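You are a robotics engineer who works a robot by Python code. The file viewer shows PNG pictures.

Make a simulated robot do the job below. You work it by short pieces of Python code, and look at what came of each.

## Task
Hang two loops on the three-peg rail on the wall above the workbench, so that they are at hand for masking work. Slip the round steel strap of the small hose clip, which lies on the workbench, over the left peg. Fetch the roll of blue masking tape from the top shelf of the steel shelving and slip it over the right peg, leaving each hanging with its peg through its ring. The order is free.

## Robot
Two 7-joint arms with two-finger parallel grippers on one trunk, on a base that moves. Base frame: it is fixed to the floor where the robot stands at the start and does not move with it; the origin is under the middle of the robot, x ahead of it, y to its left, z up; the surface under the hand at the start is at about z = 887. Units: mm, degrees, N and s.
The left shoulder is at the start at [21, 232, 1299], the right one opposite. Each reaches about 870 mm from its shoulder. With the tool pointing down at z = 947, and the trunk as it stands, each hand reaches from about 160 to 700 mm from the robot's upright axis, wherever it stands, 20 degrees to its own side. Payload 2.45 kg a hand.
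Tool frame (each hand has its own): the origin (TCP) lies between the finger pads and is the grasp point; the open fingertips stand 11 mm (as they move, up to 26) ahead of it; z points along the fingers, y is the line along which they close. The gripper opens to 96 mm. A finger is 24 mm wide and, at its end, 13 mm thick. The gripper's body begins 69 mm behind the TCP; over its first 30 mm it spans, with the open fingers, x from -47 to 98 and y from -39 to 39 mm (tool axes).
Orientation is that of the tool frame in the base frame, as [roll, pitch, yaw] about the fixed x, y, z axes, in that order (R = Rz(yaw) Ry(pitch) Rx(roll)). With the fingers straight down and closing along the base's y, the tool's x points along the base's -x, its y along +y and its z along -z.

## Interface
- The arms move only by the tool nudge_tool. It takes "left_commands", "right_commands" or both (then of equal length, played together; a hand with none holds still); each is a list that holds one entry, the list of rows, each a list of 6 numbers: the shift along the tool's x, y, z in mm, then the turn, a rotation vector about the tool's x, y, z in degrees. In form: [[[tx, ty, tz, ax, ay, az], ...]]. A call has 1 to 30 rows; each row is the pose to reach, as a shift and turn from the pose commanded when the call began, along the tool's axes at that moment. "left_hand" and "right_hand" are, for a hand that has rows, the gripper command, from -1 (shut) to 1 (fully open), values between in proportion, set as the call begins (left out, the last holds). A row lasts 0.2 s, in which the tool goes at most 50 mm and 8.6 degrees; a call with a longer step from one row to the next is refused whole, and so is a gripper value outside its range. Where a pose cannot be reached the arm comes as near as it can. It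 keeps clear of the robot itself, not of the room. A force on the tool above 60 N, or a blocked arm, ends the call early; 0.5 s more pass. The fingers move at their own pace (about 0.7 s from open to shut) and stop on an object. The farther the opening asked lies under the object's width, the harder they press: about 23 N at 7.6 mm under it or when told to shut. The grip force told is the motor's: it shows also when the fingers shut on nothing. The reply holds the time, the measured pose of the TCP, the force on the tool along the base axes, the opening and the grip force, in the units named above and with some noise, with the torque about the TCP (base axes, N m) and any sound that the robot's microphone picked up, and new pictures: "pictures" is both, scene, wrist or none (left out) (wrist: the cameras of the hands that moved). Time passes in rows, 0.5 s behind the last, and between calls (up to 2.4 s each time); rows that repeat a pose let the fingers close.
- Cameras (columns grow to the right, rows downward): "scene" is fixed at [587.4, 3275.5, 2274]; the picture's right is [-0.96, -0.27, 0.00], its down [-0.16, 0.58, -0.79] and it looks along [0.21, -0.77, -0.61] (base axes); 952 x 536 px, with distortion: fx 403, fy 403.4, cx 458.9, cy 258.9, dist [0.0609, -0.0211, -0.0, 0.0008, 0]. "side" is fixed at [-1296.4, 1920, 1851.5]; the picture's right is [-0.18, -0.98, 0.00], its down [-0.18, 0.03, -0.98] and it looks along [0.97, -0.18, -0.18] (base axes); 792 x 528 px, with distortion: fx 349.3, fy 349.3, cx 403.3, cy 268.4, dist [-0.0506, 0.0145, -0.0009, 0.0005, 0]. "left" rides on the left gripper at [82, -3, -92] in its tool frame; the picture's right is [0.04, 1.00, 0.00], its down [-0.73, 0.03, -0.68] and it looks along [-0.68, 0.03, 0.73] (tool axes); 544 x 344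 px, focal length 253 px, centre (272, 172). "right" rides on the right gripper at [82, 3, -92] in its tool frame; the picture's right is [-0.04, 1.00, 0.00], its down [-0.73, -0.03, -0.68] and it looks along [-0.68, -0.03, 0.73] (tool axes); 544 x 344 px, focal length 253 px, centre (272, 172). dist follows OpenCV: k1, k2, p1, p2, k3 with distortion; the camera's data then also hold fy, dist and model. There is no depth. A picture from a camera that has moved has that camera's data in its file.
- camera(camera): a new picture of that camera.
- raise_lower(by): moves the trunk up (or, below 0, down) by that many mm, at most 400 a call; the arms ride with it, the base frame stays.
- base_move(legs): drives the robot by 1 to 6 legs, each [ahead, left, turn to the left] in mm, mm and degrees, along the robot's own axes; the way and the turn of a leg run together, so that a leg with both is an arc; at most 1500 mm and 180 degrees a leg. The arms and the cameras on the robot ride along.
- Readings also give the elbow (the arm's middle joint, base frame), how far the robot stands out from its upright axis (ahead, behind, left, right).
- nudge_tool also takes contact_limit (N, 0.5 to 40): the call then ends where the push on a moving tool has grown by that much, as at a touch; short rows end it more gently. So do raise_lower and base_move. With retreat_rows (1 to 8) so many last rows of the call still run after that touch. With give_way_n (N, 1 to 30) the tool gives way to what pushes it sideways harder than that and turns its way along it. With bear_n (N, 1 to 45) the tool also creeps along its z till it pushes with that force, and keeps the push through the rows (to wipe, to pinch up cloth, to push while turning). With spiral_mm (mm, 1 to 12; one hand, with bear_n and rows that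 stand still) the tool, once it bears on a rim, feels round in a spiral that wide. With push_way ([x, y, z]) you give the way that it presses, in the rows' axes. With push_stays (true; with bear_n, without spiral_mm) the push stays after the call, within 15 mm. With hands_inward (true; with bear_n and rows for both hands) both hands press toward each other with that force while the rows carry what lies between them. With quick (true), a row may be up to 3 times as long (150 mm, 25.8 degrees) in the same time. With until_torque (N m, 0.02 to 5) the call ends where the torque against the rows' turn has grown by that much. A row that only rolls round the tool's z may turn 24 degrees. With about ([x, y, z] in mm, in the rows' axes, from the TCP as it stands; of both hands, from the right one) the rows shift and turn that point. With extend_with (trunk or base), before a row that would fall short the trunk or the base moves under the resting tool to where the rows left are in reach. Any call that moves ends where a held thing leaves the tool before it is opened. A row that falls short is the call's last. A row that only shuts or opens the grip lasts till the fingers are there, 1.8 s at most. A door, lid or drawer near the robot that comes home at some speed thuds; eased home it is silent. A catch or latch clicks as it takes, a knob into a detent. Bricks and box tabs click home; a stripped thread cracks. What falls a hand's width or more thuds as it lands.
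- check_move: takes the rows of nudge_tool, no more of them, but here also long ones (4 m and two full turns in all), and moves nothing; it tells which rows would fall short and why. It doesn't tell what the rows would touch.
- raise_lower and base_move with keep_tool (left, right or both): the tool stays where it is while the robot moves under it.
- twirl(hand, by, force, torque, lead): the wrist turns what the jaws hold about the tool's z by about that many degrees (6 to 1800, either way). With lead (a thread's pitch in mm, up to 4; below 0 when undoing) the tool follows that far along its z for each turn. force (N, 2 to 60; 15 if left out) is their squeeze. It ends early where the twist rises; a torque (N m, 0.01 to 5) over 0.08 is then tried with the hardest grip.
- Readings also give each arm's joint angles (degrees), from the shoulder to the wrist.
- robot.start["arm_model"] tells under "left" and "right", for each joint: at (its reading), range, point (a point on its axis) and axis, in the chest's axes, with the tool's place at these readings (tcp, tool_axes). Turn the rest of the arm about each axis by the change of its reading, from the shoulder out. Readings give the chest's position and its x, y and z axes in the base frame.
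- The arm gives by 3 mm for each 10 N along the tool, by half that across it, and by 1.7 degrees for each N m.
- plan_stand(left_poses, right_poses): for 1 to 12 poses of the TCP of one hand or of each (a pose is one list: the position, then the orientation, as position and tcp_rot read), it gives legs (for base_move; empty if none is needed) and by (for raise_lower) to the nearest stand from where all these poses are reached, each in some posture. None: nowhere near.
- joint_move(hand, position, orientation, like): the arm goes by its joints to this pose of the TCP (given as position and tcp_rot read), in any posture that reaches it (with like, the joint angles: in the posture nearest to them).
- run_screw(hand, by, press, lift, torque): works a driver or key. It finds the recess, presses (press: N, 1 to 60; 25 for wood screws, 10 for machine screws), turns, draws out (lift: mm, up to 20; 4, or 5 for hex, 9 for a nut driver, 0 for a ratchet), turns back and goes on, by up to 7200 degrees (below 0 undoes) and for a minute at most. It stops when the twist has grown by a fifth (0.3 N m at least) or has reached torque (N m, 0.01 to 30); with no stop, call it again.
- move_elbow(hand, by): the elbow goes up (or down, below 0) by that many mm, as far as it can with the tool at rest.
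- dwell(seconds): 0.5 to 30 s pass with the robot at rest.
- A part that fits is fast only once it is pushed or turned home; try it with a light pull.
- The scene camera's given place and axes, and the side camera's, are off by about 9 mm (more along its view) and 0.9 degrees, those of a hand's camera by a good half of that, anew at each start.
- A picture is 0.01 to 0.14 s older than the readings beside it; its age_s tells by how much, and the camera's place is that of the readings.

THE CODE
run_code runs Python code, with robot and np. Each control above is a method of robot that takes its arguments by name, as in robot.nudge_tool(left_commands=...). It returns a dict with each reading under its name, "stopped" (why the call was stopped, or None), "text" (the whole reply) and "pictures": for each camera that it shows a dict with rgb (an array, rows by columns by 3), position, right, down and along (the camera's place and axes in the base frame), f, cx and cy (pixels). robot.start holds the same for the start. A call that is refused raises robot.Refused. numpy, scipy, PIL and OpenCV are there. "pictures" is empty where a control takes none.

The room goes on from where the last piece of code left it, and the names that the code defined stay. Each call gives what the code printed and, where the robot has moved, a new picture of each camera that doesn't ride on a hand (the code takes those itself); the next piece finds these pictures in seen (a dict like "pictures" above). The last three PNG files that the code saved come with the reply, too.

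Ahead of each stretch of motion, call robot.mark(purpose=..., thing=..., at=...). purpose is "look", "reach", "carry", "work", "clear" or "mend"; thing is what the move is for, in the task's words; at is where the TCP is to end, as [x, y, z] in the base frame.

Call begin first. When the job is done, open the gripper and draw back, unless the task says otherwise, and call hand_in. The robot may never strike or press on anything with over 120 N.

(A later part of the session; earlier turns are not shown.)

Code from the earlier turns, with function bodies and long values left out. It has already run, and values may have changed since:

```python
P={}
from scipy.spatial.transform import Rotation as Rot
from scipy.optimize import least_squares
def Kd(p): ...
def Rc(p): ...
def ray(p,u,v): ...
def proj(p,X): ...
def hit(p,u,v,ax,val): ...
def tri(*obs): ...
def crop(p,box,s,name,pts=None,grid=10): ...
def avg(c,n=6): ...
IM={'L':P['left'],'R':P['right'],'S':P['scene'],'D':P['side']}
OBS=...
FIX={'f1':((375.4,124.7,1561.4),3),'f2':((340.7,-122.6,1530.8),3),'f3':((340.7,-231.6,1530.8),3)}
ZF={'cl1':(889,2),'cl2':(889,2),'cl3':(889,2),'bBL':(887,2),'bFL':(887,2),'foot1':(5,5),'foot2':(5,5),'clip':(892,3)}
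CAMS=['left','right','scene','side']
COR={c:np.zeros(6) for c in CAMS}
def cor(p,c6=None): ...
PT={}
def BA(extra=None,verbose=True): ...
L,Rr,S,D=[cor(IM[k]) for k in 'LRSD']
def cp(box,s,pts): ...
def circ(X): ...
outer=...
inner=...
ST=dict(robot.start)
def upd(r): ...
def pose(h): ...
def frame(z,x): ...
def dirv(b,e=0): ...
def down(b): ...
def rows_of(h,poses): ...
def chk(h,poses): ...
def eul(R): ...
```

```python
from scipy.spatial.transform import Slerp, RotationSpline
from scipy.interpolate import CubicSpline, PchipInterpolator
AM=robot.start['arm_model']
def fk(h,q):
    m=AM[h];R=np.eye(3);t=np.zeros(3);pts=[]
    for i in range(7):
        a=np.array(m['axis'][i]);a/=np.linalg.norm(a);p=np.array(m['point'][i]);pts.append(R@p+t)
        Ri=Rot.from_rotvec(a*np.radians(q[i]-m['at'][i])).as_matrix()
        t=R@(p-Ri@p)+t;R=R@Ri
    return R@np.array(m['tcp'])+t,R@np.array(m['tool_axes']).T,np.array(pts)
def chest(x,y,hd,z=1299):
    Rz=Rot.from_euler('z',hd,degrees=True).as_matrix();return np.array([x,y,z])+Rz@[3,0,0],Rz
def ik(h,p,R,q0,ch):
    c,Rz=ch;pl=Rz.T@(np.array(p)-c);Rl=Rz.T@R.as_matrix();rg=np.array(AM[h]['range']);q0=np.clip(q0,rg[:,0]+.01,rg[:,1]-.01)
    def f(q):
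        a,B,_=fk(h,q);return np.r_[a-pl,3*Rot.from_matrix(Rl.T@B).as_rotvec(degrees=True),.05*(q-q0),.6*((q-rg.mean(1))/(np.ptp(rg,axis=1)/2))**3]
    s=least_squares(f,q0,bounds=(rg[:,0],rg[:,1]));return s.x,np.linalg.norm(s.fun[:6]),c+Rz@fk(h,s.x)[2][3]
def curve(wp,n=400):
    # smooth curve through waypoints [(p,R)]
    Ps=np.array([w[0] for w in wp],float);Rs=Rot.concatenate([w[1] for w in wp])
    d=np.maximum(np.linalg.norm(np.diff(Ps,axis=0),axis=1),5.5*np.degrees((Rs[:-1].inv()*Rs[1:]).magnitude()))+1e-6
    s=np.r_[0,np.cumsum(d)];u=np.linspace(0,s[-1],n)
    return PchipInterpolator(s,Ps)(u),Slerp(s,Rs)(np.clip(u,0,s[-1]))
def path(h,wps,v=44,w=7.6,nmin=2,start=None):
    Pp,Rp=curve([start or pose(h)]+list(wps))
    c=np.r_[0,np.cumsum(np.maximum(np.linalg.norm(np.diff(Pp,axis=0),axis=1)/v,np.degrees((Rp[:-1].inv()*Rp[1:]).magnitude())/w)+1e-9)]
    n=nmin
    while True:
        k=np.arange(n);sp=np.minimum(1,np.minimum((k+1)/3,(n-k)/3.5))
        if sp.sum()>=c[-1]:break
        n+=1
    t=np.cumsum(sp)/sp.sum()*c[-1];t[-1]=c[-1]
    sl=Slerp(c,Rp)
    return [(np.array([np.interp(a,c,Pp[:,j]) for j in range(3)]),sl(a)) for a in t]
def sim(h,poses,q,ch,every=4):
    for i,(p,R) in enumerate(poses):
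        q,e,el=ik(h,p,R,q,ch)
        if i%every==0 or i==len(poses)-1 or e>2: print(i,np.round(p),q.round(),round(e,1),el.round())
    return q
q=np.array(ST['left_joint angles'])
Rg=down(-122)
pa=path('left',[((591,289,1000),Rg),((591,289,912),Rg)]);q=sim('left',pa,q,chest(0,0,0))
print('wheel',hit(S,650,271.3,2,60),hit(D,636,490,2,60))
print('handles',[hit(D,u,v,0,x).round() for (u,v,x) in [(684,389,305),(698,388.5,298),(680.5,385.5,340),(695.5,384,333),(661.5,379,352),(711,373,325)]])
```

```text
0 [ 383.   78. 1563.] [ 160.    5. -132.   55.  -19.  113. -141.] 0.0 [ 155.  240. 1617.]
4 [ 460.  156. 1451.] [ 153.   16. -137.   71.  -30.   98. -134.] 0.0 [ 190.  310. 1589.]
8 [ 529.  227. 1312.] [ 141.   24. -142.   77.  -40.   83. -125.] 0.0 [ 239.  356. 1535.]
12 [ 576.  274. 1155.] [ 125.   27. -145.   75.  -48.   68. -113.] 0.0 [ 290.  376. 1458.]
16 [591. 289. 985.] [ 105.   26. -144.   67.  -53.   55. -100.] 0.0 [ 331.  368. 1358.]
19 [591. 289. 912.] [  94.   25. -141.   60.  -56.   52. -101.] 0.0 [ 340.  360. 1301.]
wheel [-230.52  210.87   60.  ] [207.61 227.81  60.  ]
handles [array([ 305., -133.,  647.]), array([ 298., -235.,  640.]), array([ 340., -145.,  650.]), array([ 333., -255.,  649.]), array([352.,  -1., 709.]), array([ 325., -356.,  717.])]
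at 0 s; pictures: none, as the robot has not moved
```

```python
def show(r,h='left'):
    print('stopped:',r['stopped'])
    for k in ['t',h+'_position',h+'_tcp_rot',h+'_contact_force',h+'_wrist_torque',h+'_gripper_width',h+'_grasp_force',h+'_joint angles',h+'_elbow','robot x, y, heading','chest position','stands out']: print(k,r.get(k))
def go(h,poses,width=None,**kw):
    a={h+'_commands':[rows_of(h,poses)]}
    if width is not None: a[h+'_hand']=float(np.clip(2*width/96-1,-1,1))
    r=upd(robot.nudge_tool(**a,**kw)); return r
def snap(c,key,n=4):
    p=avg(c,n);p['cam']=c
    if c in('left','right'): p['pose']=pose(c);p['w']=ST[c+'_gripper_width']
    IM[key]=p;return cor(p)
robot.mark(purpose='reach',thing='small hose clip',at=[591,289,912])
r=go('left',path('left',[((591,289,985),Rg)]),width=66)
print(r['text'])
L1=snap('left','L1')
crop(L1,(0,0,544,344),2,'a.png',grid=20,pts=proj(L1,[[591,289,892]]))
```

```text
t: 4.6
left_position: [591.2, 289.5, 987.5]
left_tcp_rot: [180.0, -0.2, -121.9]
left_contact_force: [-0.2, 0.0, 0.0]
left_wrist_torque: [0.0, -0.01, -0.01]
left_gripper_width: 66.2
left_grasp_force: 0.0
left_joint angles: [97.6, 34.7, -123.2, 69.4, -72.9, 65.3, -92.7]
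left_elbow: [318.1, 408.4, 1319.9]
right_position: [338.7, -174.2, 1543.2]
right_tcp_rot: [179.9, 0.0, 180.0]
right_contact_force: [-0.8, 0.2, -0.4]
right_wrist_torque: [-0.04, -0.02, 0.0]
right_gripper_width: 95.9
right_grasp_force: 0.1
right_joint angles: [161.0, 28.0, -116.1, 77.3, -33.0, 115.3, -132.0]
right_elbow: [134.4, -366.5, 1593.1]
left joints allow a turn about the tool's z of: [80.0, -270.0]
trunk travel left (down, up): [-466.0, 101.0]
robot x, y, heading: [2.5, -2.5, -0.1]
stands out: [643.0, 275.0, 487.0, 450.0]
chest position: [6.7, 2.1, 1296.7]
chest axes: [[1.0, 0.0, -0.0086], [0.0, 1.0, -0.0006], [0.0086, 0.0006, 1.0]]
at 5 s; pictures: scene, side, a.png
```

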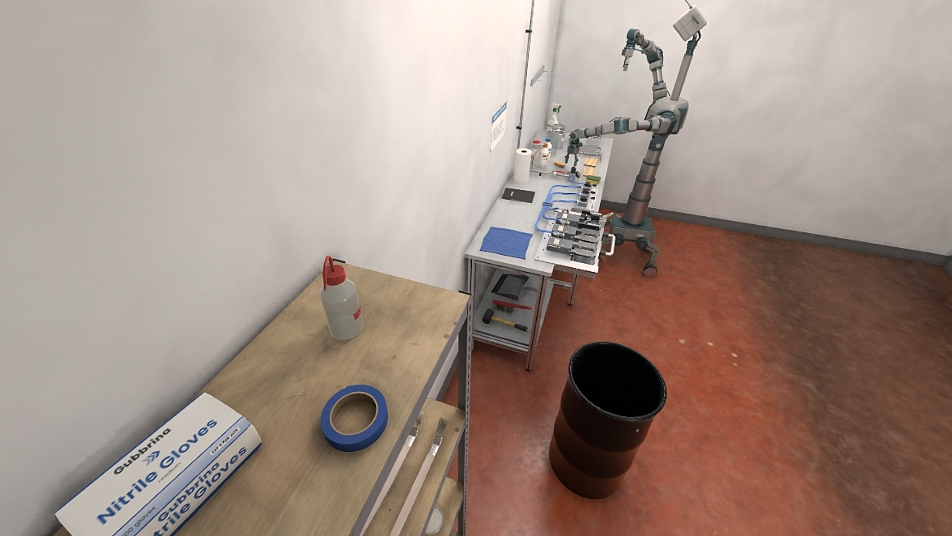

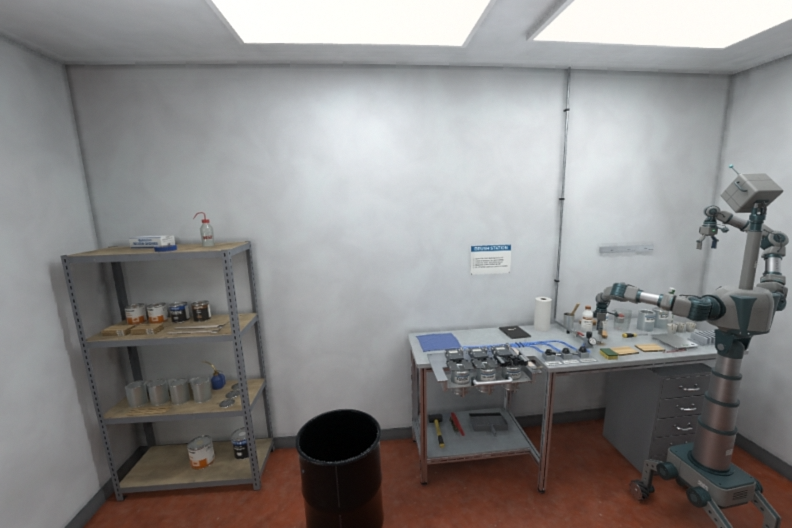

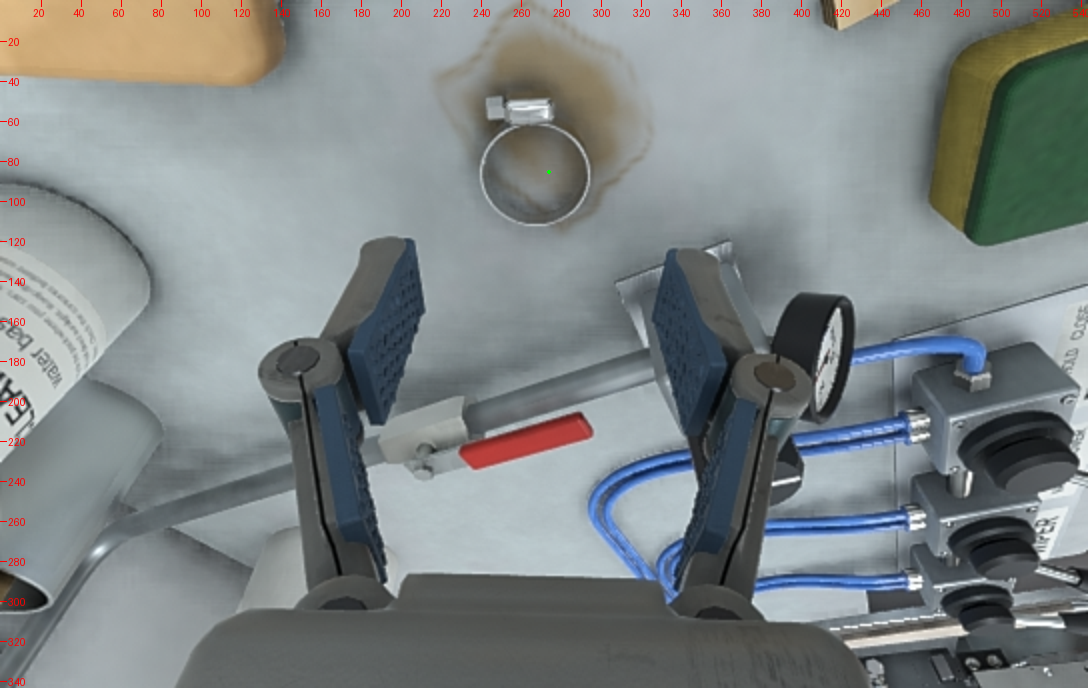

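```python
crop(L1,(225,40,310,120),12,'a.png',grid=10)
crop(L1,(165,105,375,225),7,'b.png',grid=10)
crop(L,(120,120,420,245),5,'c.png',grid=10)
```

```text
at 5 s; pictures: a.png, b.png, c.png
```

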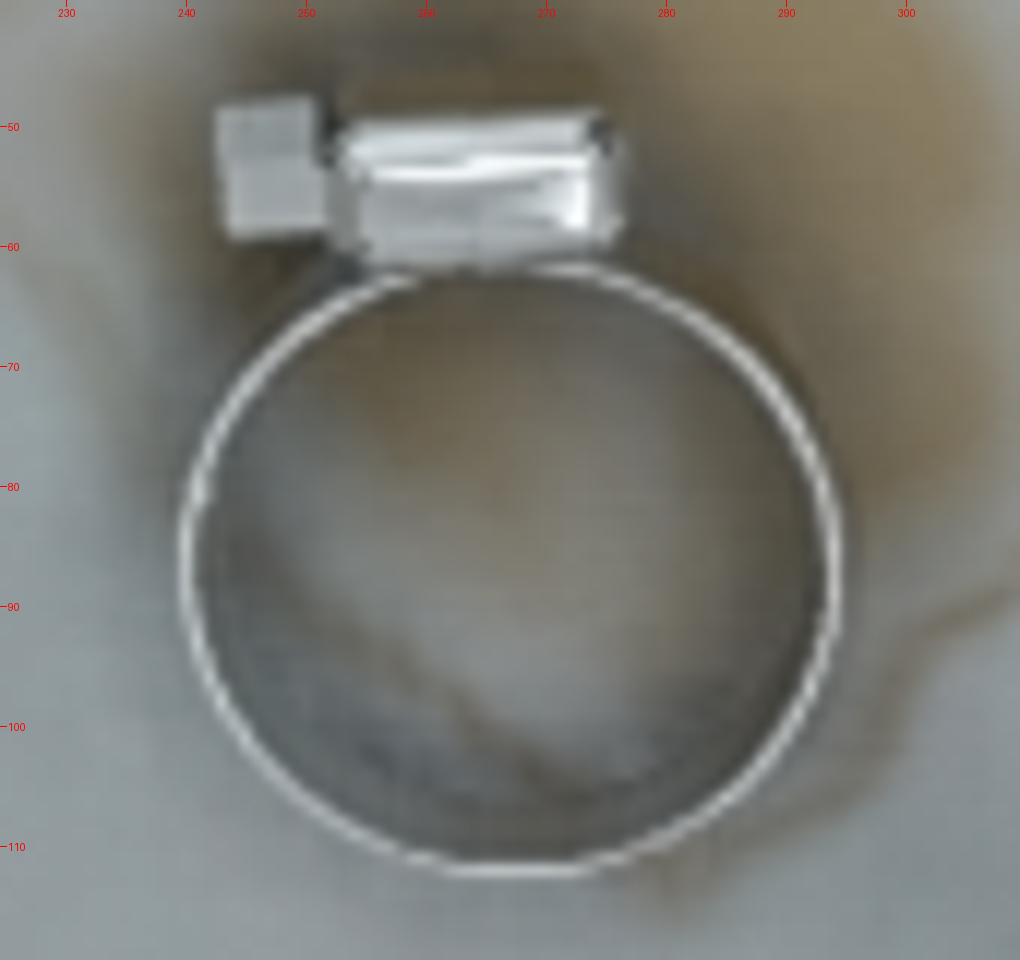

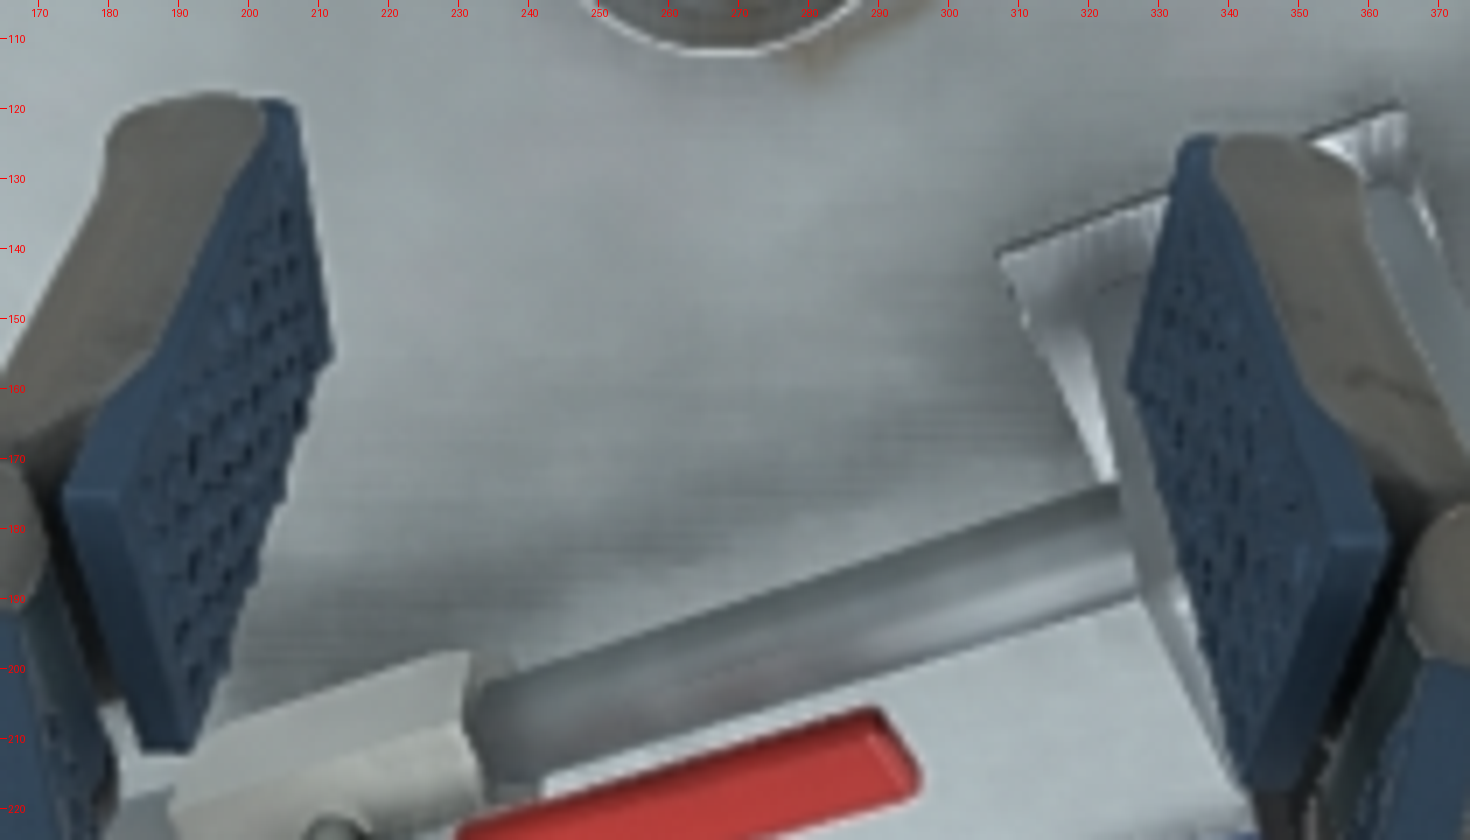

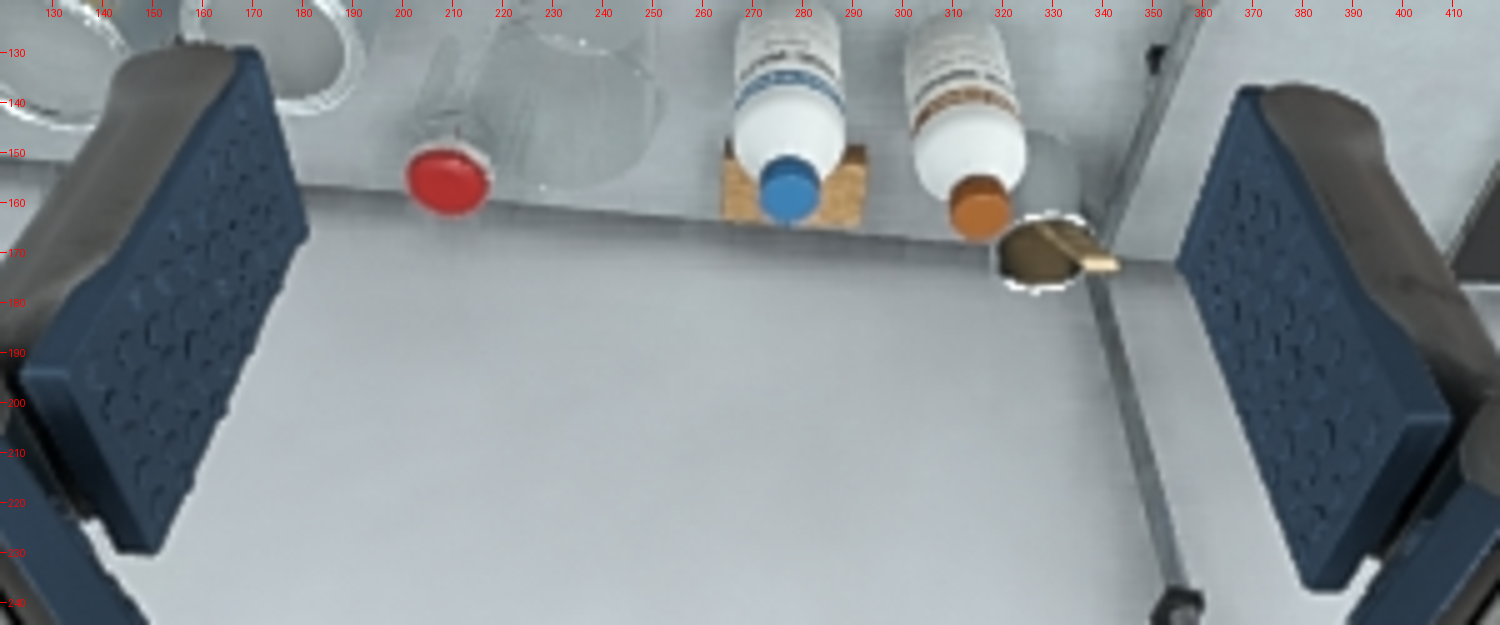

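```python
def toolcam(p):
    p0,R0=p['pose'];q=dict(p);q['position']=R0.inv().apply(p['position']-p0)
    for k in('right','down','along'):q[k]=R0.inv().apply(p[k])
    return q
TC=toolcam(IM['L1']);print(TC['position'],TC['right'],TC['down'],TC['along'])
PAD={66.2:[(206.3,119.7),(211.8,155.3),(333.3,124.7),(325.3,159.6),(181.6,174.9),(191.8,211.9),(354.2,182.3),(342.5,217.6)],
96.1:[(171.3,129.7),(181.3,166),(366.9,137.3),(354.5,172.5),(133.3,193.7),(150.5,230.1),(401,203.7),(380.7,237.3)]}
for nm,c6 in(('raw',np.zeros(6)),('cor',COR['left'])):
  for w,uv in PAD.items():
    print(nm,w,[hit(cor(TC,c6),*a,1,s*w/2)[[0,2]].round(1) for a,s in zip(uv,[-1,-1,1,1]*2)])
ring=cp((225,40),12,[(186,550),(205,455),(280,335),(380,285),(570,270),(680,310),(780,400),(834,560),(800,715),(700,820),(520,872),(360,830),(240,730)])
for z in (893,896,899): print(z,circ([hit(L1,*a,2,z) for a in ring]))
print('bottom far',hit(L1,*cp((225,40),12,[(515,812)])[0],2,887),hit(L1,*cp((225,40),12,[(515,866)])[0],2,896))
print('screw',hit(L1,243,54,2,893),hit(L1,276,54.5,2,893))
print(proj(L1,[PT['w4'],PT['gauge']]))
crop(L1,(380,0,480,220),5,'a.png',pts=proj(L1,[PT['w4'],PT['gauge']]))
```

```text
[ 82.38  -3.85 -90.21] [0.04 1.   0.  ] [-0.73  0.03 -0.68] [-0.68  0.03  0.73]
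raw 66.2 [array([16.7, 16.1]), array([-5.1, 15.9]), array([ 7.2, 31. ]), array([-17.8,  30.4]), array([ 20.4, -26.3]), array([ -0. , -26.5]), array([  9.1, -16.1]), array([-13.3, -17.3])]
raw 96.1 [array([15.2,  8.9]), array([-7.3,  9. ]), array([ 8.4, 18. ]), array([-16.4,  17.8]), array([ 17.4, -33. ]), array([ -3.2, -33.4]), array([  9.9, -27.8]), array([-13.3, -27.7])]
cor 66.2 [array([20.2,  9.5]), array([-1.7,  9.5]), array([ 9.5, 26.9]), array([-15.4,  26. ]), array([ 23.2, -31.9]), array([  2.6, -32. ]), array([ 12.1, -21.2]), array([-10. , -22.7])]
cor 96.1 [array([18.3,  2.6]), array([-4.3,  2.9]), array([11.2, 13.4]), array([-13.5,  13. ]), array([ 20.1, -38.7]), array([ -0.7, -39. ]), array([ 13.2, -33. ]), array([ -9.8, -33. ])]
893 (array([596.64, 288.04]), np.float64(21.002635829676173), np.float64(0.2708955576280708))
896 (array([595.89, 286.9 ]), np.float64(20.67177316039221), np.float64(0.2666280348265761))
899 (array([595.15, 285.75]), np.float64(20.340910491121875), np.float64(0.26236051202507266))
bottom far [606.22 304.91 887.  ] [605.67 304.34 896.  ]
screw [598.7  257.35 893.  ] [578.23 269.23 893.  ]
[[427.41  17.22]
 [416.23 178.83]]
at 5 s; pictures: a.png
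```

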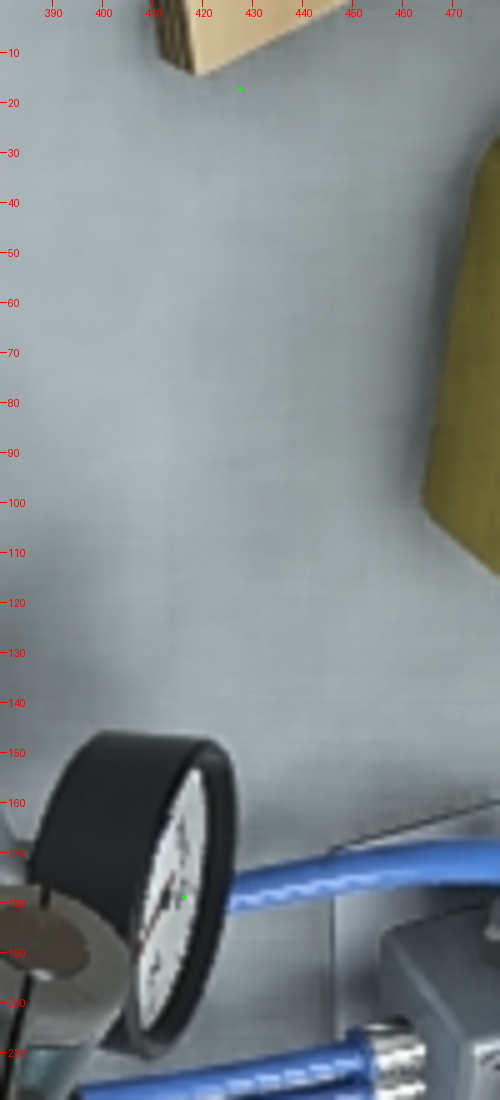

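```python
IM['L']['pose']=(np.array(robot.start['left_position']),Rot.from_euler('xyz',robot.start['left_tcp_rot'],degrees=True))
T0=toolcam(IM['L']);print(T0['position'],np.round(Rc(T0),4).tolist(),np.round(Rc(TC),4).tolist())
TCN=dict(TC);TCN['position']=np.array([82.,-3.3,-92.])
for k in('right','down','along'):TCN[k]=(T0[k]+TC[k])/2
def campose(p):
    R=Rc(p).T@Rc(TCN);return np.array(p['position'])-R@TCN['position'],Rot.from_matrix(R)
print(campose(IM['L1'])[0],eul(campose(IM['L1'])[1]))
def padfit(c6,rep=False):
    q=cor(TCN,c6);out=[];XZ={}
    for w,uv in PAD.items():
        X=np.array([hit(q,*a,1,s*w/2)[[0,2]] for a,s in zip(uv,[-1,-1,1,1]*2)]);XZ[w]=X
        out+=list((X[:,0]-11.3*np.array([1,-1]*4))/1.0)+list((X[:4,1]-X[:4,1].mean())/1.0)+list((X[4:,1]-X[4:,1].mean())/1.0)
        if rep: print(w,X.round(1).tolist())
    out.append((XZ[96.1][:4,1].mean()-11)/1.0)
    return out
OBS['w4']['L1']=(418.7,14.6);OBS['gauge']['L1']=(413,178.5)
cc=circ([hit(L1,*a,2,896) for a in ring])[0]
OBS['clip']['L1']=tuple(proj(L1,[[*cc,896]])[0]);ZF['clip']=(896,1.5);OBS['clip']['L']=(342.2,74.7);OBS['clip']['R']=(430.8,77.8)
EX=lambda C,X: padfit(C['left'])
BA(EX,verbose=False);padfit(COR['left'],True)
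for n in['clip','pRb','pRt','rRT','rRB','rLT','rLB','shFR','shBR','rack','sd']:print(n,PT[n])
L,Rr,S,D,L1=[cor(IM[k]) for k in ['L','R','S','D','L1']]
print(circ([hit(L1,*a,2,896) for a in ring]))
```

```text
[ 80.84  -4.3  -90.54] [[0.0395, 0.9992, 0.0002], [-0.7333, 0.0291, -0.6793], [-0.6788, 0.0266, 0.7339]] [[0.0388, 0.9992, 0.0012], [-0.732, 0.0293, -0.6806], [-0.6802, 0.0255, 0.7326]]
[591.57 288.92 985.79] [-179.9733334120139, -0.14666334008007326, -121.9191419470602]
  res S f3 [-0.03 -2.78]
left [ 2.22  2.24 -0.67  0.04  0.25  0.33]
right [ 3.21  1.34  8.95  0.52 -0.1  -0.14]
scene [-2.93 -6.14 11.69  0.46  0.44  0.8 ]
side [ 1.61  1.47  6.55  0.67  0.59 -1.29]
66.2 [[10.4, 20.0], [-13.2, 19.9], [10.1, 20.3], [-13.2, 19.7], [13.6, -24.9], [-8.6, -25.0], [12.5, -24.6], [-8.3, -25.8]]
96.1 [[10.3, 9.8], [-13.5, 9.9], [10.2, 9.9], [-13.5, 9.6], [12.2, -33.8], [-9.7, -34.2], [12.1, -34.3], [-10.0, -34.2]]
clip [595.72 290.12 895.59]
pRb [ 949.27 -352.54 1441.7 ]
pRt [ 873.81 -352.93 1448.16]
rRT [ 952.26 -433.81 1464.11]
rRB [ 941.36 -425.39 1420.7 ]
rLT [ 982.6    15.81 1466.86]
rLB [ 980.28   13.32 1421.3 ]
shFR [ 766.25 2557.71 1600.92]
shBR [1162.43 2528.96 1600.67]
rack [ 500.38 -332.27  884.85]
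sd [ 629.21 -139.96  888.77]
(array([595.72, 290.09]), np.float64(20.29872856133362), np.float64(0.26057599684994276))
at 5 s; pictures: none, as the robot has not moved
```

```python
def settle():
    ps=[campose(robot.camera(camera='left')['pictures']['left']) for i in range(4)]
    ST['left_position']=np.mean([p[0] for p in ps],0);ST['left_R']=Rot.concatenate([p[1] for p in ps]).mean();ST['left_R_t']=ST['t']
def pose(h):
    if h=='left':
        if ST.get('left_R_t')!=ST['t']: settle()
        return np.array(ST['left_position'],float),ST['left_R']
    return np.array(ST[h+'_position'],float),Rot.from_euler('xyz',ST[h+'_tcp_rot'],degrees=True)
print(pose('left')[0])
Rg=down(-120.5)
robot.mark(purpose='reach',thing='small hose clip',at=[595.3,289.5,913])
r=go('left',path('left',[((595.3,289.5,940),Rg),((595.3,289.5,913),Rg)],v=16),width=58)
show(r)
L2=snap('left','L2');print(pose('left')[0])
th=np.radians(np.arange(0,360,20))
crop(L2,(150,70,400,240),5,'a.png',grid=10,pts=proj(L2,np.c_[595.7+20.3*np.cos(th),290.1+20.3*np.sin(th),0*th+896]))
```

```text
[591.57 288.92 985.79]
stopped: None
t 6.3
left_position [593.9, 291.3, 913.2]
left_tcp_rot [180.0, -0.1, -120.5]
left_contact_force [0.6, 0.4, 0.8]
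left_wrist_torque [0.01, 0.01, 0.01]
left_gripper_width 58.0
left_grasp_force 0.1
left_joint angles [88.4, 31.1, -122.5, 61.2, -73.8, 60.1, -94.3]
left_elbow [323.5, 387.0, 1272.1]
robot x, y, heading [2.5, -2.5, -0.1]
chest position [6.7, 2.1, 1296.6]
stands out [648.0, 275.0, 467.0, 450.0]
[593.09 290.33 911.97]
at 6 s; pictures: scene, side, a.png
```

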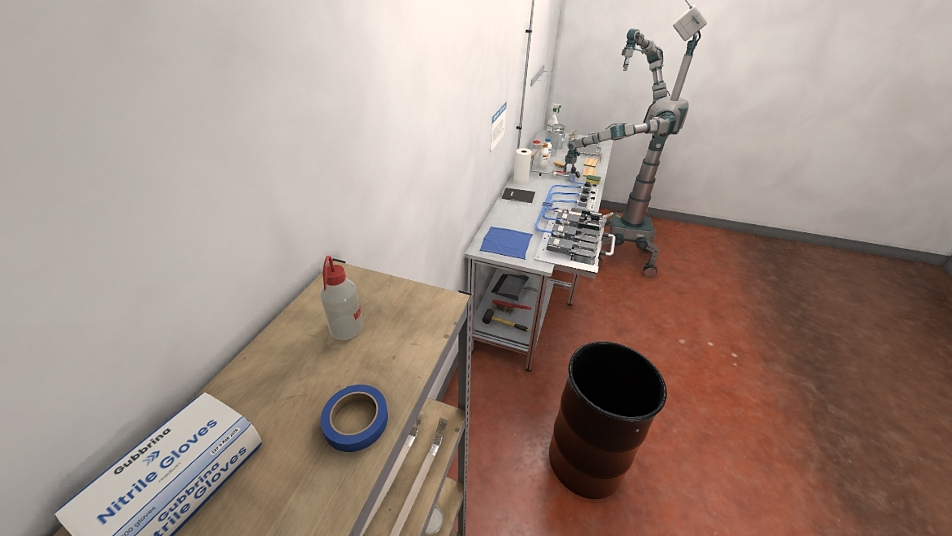

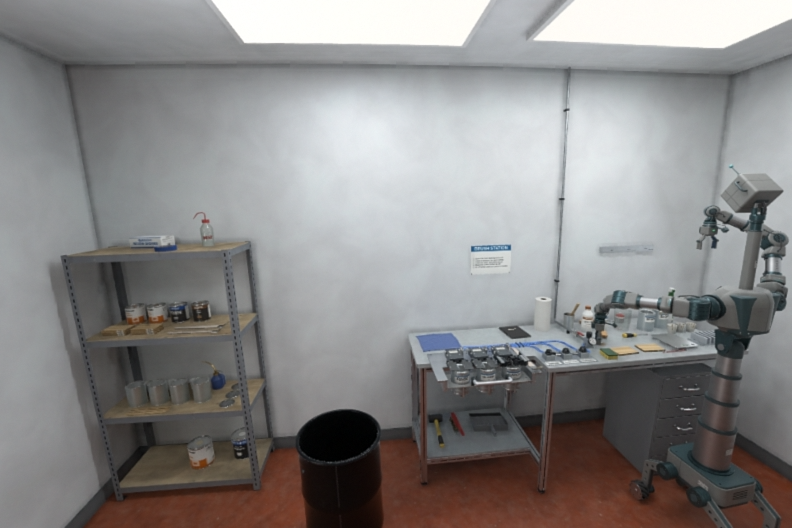

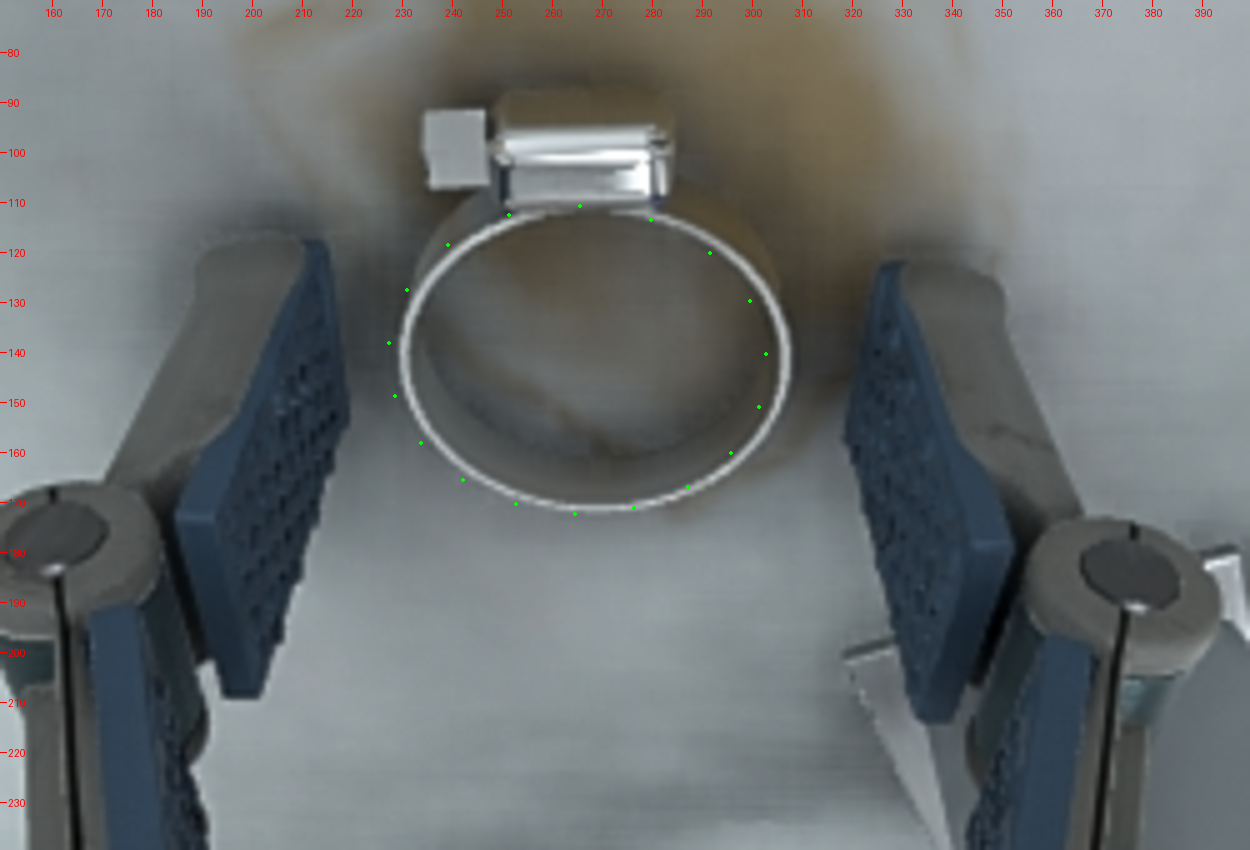

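```python
r=upd(robot.nudge_tool(left_commands=[[[0,0,0,0,0,0]]],left_hand=-1))
show(r)
if 34<r['left_gripper_width']<45:
    robot.mark(purpose='carry',thing='small hose clip',at=[594,290,975])
    r=upd(robot.nudge_tool(left_commands=[[[0,0,-z,0,0,0] for z in (4,12,26,44,62)]]))
    print(r['text'])
L3=snap('left','L3')
crop(L3,(120,20,420,240),4,'a.png',grid=10)
```

```text
stopped: None
t 7.6
left_position [594.4, 291.5, 913.7]
left_tcp_rot [-179.8, 0.0, -120.5]
left_contact_force [0.7, -1.1, -0.1]
left_wrist_torque [0.0, 0.01, -0.03]
left_gripper_width 41.6
left_grasp_force 22.2
left_joint angles [88.5, 31.3, -122.6, 61.6, -74.1, 59.8, -94.0]
left_elbow [326.9, 388.6, 1274.3]
robot x, y, heading [2.5, -2.5, -0.1]
chest position [6.7, 2.0, 1296.6]
stands out [647.0, 275.0, 468.0, 450.0]
t: 9.2
left_position: [593.8, 291.4, 974.2]
left_tcp_rot: [-179.8, 0.0, -120.5]
left_contact_force: [-0.1, 0.7, -1.2]
left_wrist_torque: [0.02, -0.02, 0.01]
left_gripper_width: 41.6
left_grasp_force: 22.4
left_joint angles: [96.1, 33.9, -123.4, 67.7, -72.8, 64.1, -92.1]
left_elbow: [320.8, 400.7, 1314.7]
right_position: [338.9, -174.2, 1543.1]
right_tcp_rot: [179.9, 0.0, 180.0]
right_contact_force: [-0.3, -0.2, 1.0]
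right_wrist_torque: [0.03, 0.0, 0.0]
right_gripper_width: 95.9
right_grasp_force: 0.0
right_joint angles: [161.0, 28.0, -116.1, 77.4, -33.0, 115.3, -132.0]
right_elbow: [134.4, -366.5, 1593.1]
left joints allow a turn about the tool's z of: [80.0, -270.0]
trunk travel left (down, up): [-466.0, 101.0]
robot x, y, heading: [2.5, -2.5, -0.1]
stands out: [646.0, 275.0, 483.0, 450.0]
chest position: [6.7, 2.1, 1296.7]
chest axes: [[1.0, 0.0, -0.0086], [0.0, 1.0, -0.0006], [0.0086, 0.0006, 1.0]]
at 9 s; pictures: scene, side, a.png
```

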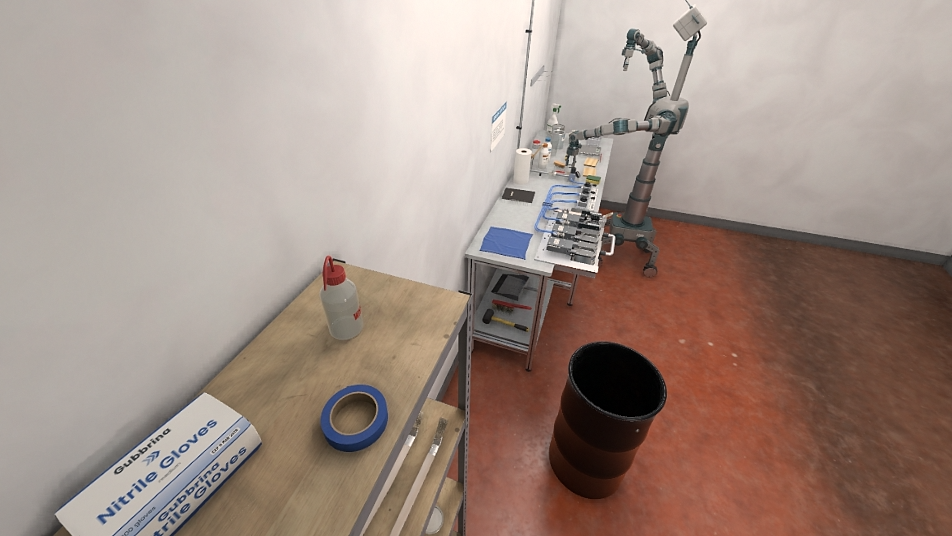

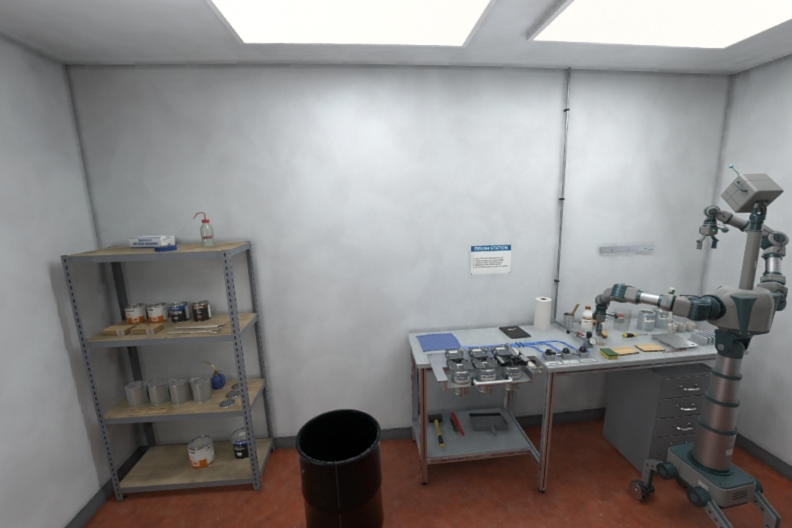

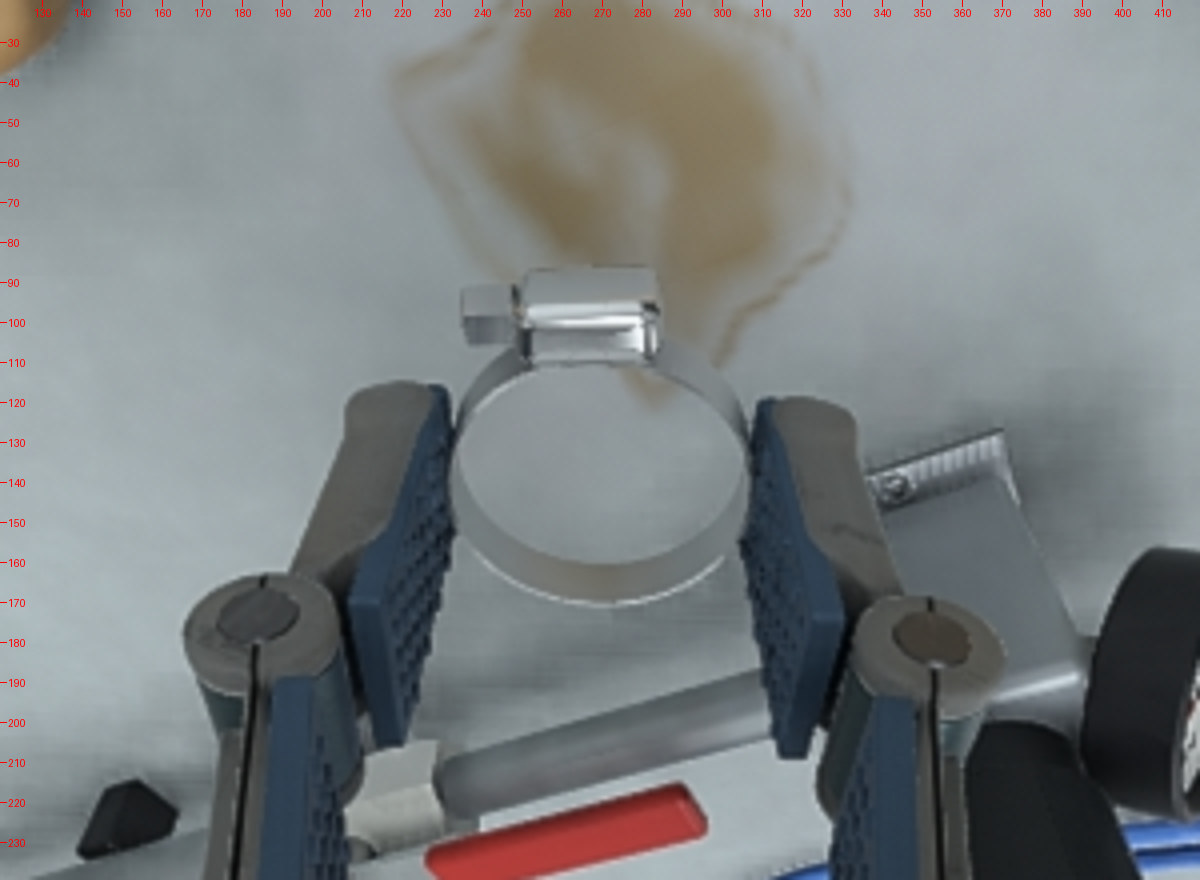

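```python
N=dirv(-4.2);Lf=dirv(85.8);Z=np.array([0,0,1.])
Rh=frame(N,[0,0,-1])
q=np.array(ST['left_joint angles'])
pA=path('left',[((610,265,1080),Slerp([0,1],Rot.concatenate([Rg,Rh]))(0.12)),((730,10,1425),Rh)])
q=sim('left',pA,q,chest(2,-2,0))
print(len(pA),chk('left',pA))
for f in (.25,.5,.75,1): q=sim('left',[pA[-1]],q,chest(-70*f,50*f,-75*f))
q=sim('left',path('left',[((850,-48,1440),Rh),((930,-54,1430),Rh)],start=pA[-1]),q,chest(-70,50,-75))
```

```text
0 [595. 288. 989.] [  97.   34. -123.   68.  -74.   65.  -92.] 0.0 [ 321.  401. 1318.]
4 [ 620.  248. 1124.] [ 112.   34. -122.   83.  -88.   66.  -83.] 0.0 [ 305.  402. 1396.]
8 [ 651.  186. 1245.] [ 121.   29. -121.   91. -108.   64.  -78.] 0.0 [ 296.  376. 1449.]
12 [ 689.  105. 1349.] [ 124.   21. -119.   89. -130.   60.  -77.] 0.0 [ 302.  329. 1475.]
16 [ 727.   18. 1420.] [ 122.   11. -119.   78. -151.   52.  -76.] 0.0 [ 319.  272. 1470.]
17 [ 730.   10. 1425.] [ 121.   10. -118.   76. -153.   51.  -76.] 0.0 [ 321.  266. 1467.]
18 every row is in reach
0 [ 730.   10. 1425.] [ 128.   32. -125.   91. -155.   61.  -77.] 0.0 [ 366.  297. 1473.]
0 [ 730.   10. 1425.] [ 138.   57. -132.  104. -158.   70.  -85.] 0.0 [ 412.  323. 1441.]
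0 [ 730.   10. 1425.] [ 168.   88. -147.  113. -164.   79. -110.] 4.1 [ 454.  316. 1323.]
0 [ 730.   10. 1425.] [ 103.  116.  -74.  119. -164.   76. -118.] 0.9 [ 438.  295. 1279.]
0 [ 740.    3. 1428.] [  96.  115.  -71.  116. -164.   75. -115.] 0.1 [ 441.  292. 1296.]
4 [ 866.  -50. 1439.] [  58.  102.  -42.   83. -164.   57. -110.] 0.1 [ 480.  211. 1347.]
7 [ 930.  -54. 1430.] [  19.   98.   -7.   64. -164.   45. -110.] 0.1 [ 493.  166. 1352.]
at 9 s; pictures: scene, side
```

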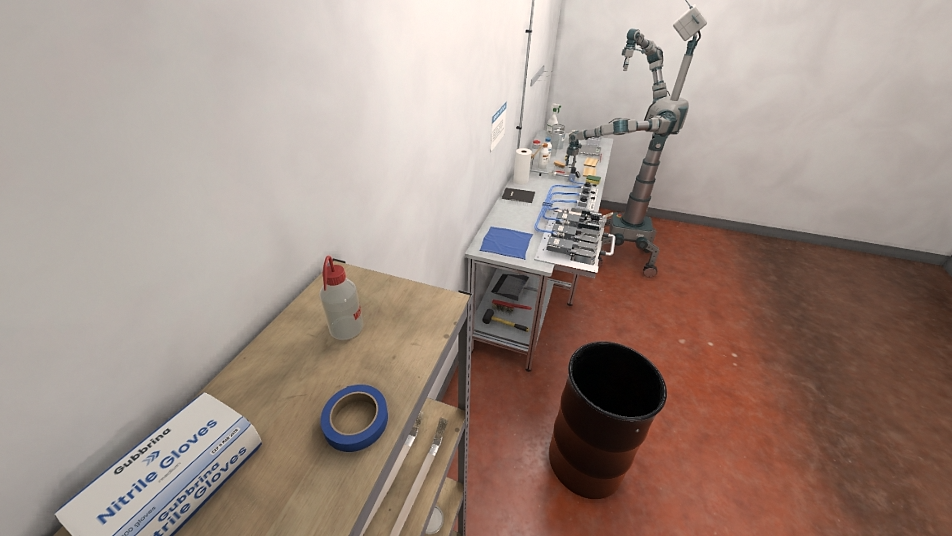

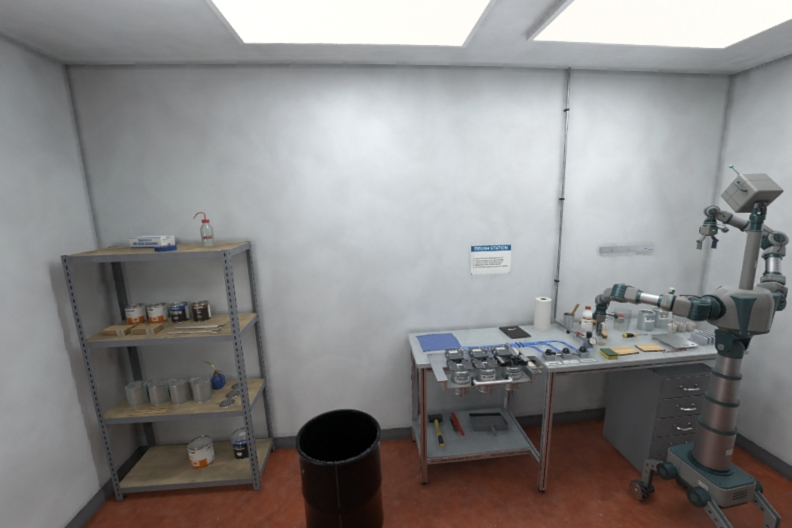

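```python
def ik_el(h,p,R,q0,ch,ez):
    c,Rz=ch;pl=Rz.T@(np.array(p)-c);Rl=Rz.T@R.as_matrix()
    def f(q):
        a,B,pts=fk(h,q);return np.r_[a-pl,3*Rot.from_matrix(Rl.T@B).as_rotvec(degrees=True),.3*(pts[3][2]+c[2]-ez),.01*(q-q0)]
    s=least_squares(f,q0);return s.x,np.linalg.norm(s.fun[:7])
for st in [(-70,50,-75),(-50,60,-60),(80,110,-32),(110,130,-25),(-70,50,-90)]:
  for tilt in(0,-8):
    R=frame(dirv(-4.2,tilt),[0,0,-1])
    for p in [(780,-30,1445),(930,-54,1432)]:
        print(st,tilt,p,[ (lambda a:(a[0].round().astype(int).tolist(),round(a[1])))(ik_el('left',p,R,np.array([90,60,-80,80,-150,50,-90.]),chest(*st),ez)) for ez in(1280,1400)])
```

```text
(-70, 50, -75) 0 (780, -30, 1445) [([112, 106, -81, 105, -167, 73, -123], 0), ([53, 118, -45, 105, -159, 66, -97], 0)]
(-70, 50, -75) 0 (930, -54, 1432) [([214, 98, -175, 64, -174, 48, -134], 0), ([10, 108, -15, 64, -158, 41, -96], 0)]
(-70, 50, -75) -8 (780, -30, 1445) [([121, 102, -83, 102, -160, 80, -131], 0), ([53, 116, -40, 102, -147, 68, -106], 0)]
(-70, 50, -75) -8 (930, -54, 1432) [([54, 77, -3, 60, -171, 56, -149], 0), ([6, 107, -5, 60, -144, 44, -113], 0)]
(-50, 60, -60) 0 (780, -30, 1445) [([62, 77, -32, 100, -173, 78, -122], 0), ([169, 74, -159, 100, -160, 72, -97], 0)]
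(-50, 60, -60) 0 (930, -54, 1432) [([76, 59, -33, 56, -183, 49, -134], 0), ([130, 62, -134, 56, -157, 44, -96], 0)]
(-50, 60, -60) -8 (780, -30, 1445) [([66, 74, -30, 97, -167, 83, -130], 0), ([165, 74, -150, 97, -150, 74, -105], 0)]
(-50, 60, -60) -8 (930, -54, 1432) [([77, 50, -14, 52, -185, 55, -152], 0), ([128, 61, -125, 52, -145, 46, -112], 0)]
(80, 110, -32) 0 (780, -30, 1445) [([83, 29, -55, 94, -184, 90, -122], 0), ([110, 36, -94, 94, -163, 87, -97], 0)]
(80, 110, -32) 0 (930, -54, 1432) [([82, 14, -37, 52, -199, 57, -130], 0), ([109, 22, -107, 52, -158, 56, -95], 0)]
(80, 110, -32) -8 (780, -30, 1445) [([83, 26, -48, 91, -180, 94, -128], 0), ([109, 35, -89, 91, -155, 88, -102], 0)]
(80, 110, -32) -8 (930, -54, 1432) [([82, 0, -4, 48, -214, 56, -151], 1), ([108, 21, -99, 48, -149, 57, -107], 0)]
(110, 130, -25) 0 (780, -30, 1445) [([84, 16, -56, 89, -187, 90, -122], 0), ([108, 23, -91, 89, -163, 88, -97], 0)]
(110, 130, -25) 0 (930, -54, 1432) [([82, -6, -18, 44, -217, 51, -136], 0), ([108, 8, -107, 44, -155, 54, -95], 0)]
(110, 130, -25) -8 (780, -30, 1445) [([83, 12, -49, 86, -184, 94, -129], 0), ([107, 22, -85, 86, -156, 89, -102], 0)]
(110, 130, -25) -8 (930, -54, 1432) [([84, -11, -2, 41, -221, 53, -147], 6), ([108, 7, -99, 38, -147, 55, -108], 0)]
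(-70, 50, -90) 0 (780, -30, 1445) [([99, 129, -66, 108, -162, 68, -124], 0), ([108, 29, -291, 108, -383, 305, -82], 0)]
(-70, 50, -90) 0 (930, -54, 1432) [([108, 110, -71, 69, -167, 46, -135], 0), ([55, 121, -62, 69, -158, 38, -97], 0)]
(-70, 50, -90) -8 (780, -30, 1445) [([101, 126, -62, 105, -154, 76, -132], 0), ([108, 30, -296, 105, -397, 302, -71], 0)]
(-70, 50, -90) -8 (930, -54, 1432) [([116, 106, -68, 65, -162, 55, -149], 0), ([55, 120, -56, 65, -142, 41, -115], 0)]
at 9 s; pictures: none, as the robot has not moved
```

```python
Rh=frame(dirv(-4.2,-7),[0,0,-1])
pA=path('left',[((615,262,1080),Slerp([0,1],Rot.concatenate([Rg,Rh]))(0.14)),((765,-20,1445),Rh)])
t=chk('left',pA);print(len(pA),t)
if 'every row' in t:
    robot.mark(purpose='carry',thing='small hose clip',at=[765,-20,1445])
    r=go('left',pA);show(r)
    L4=snap('left','L4')
    crop(L4,(0,0,544,344),2,'a.png',grid=20,pts=proj(L4,[PT['rLT'],PT['rLB'],PT['pRb']+300*Lf,PT['pRt']+300*Lf]))
```

```text
17 every row is in reach
stopped: None
t 13.8
left_position [766.8, -21.3, 1441.0]
left_tcp_rot [176.9, 82.8, 172.7]
left_contact_force [-0.7, -0.3, -0.4]
left_wrist_torque [-0.02, 0.01, -0.01]
left_gripper_width 40.1
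left_grasp_force 22.9
left_joint angles [123.6, -0.4, -122.8, 56.5, -129.1, 40.7, -91.7]
left_elbow [317.9, 205.5, 1472.9]
robot x, y, heading [2.5, -2.5, -0.1]
chest position [5.4, -1.1, 1297.9]
stands out [796.0, 275.0, 298.0, 452.0]
at 14 s; pictures: scene, side, a.png
```

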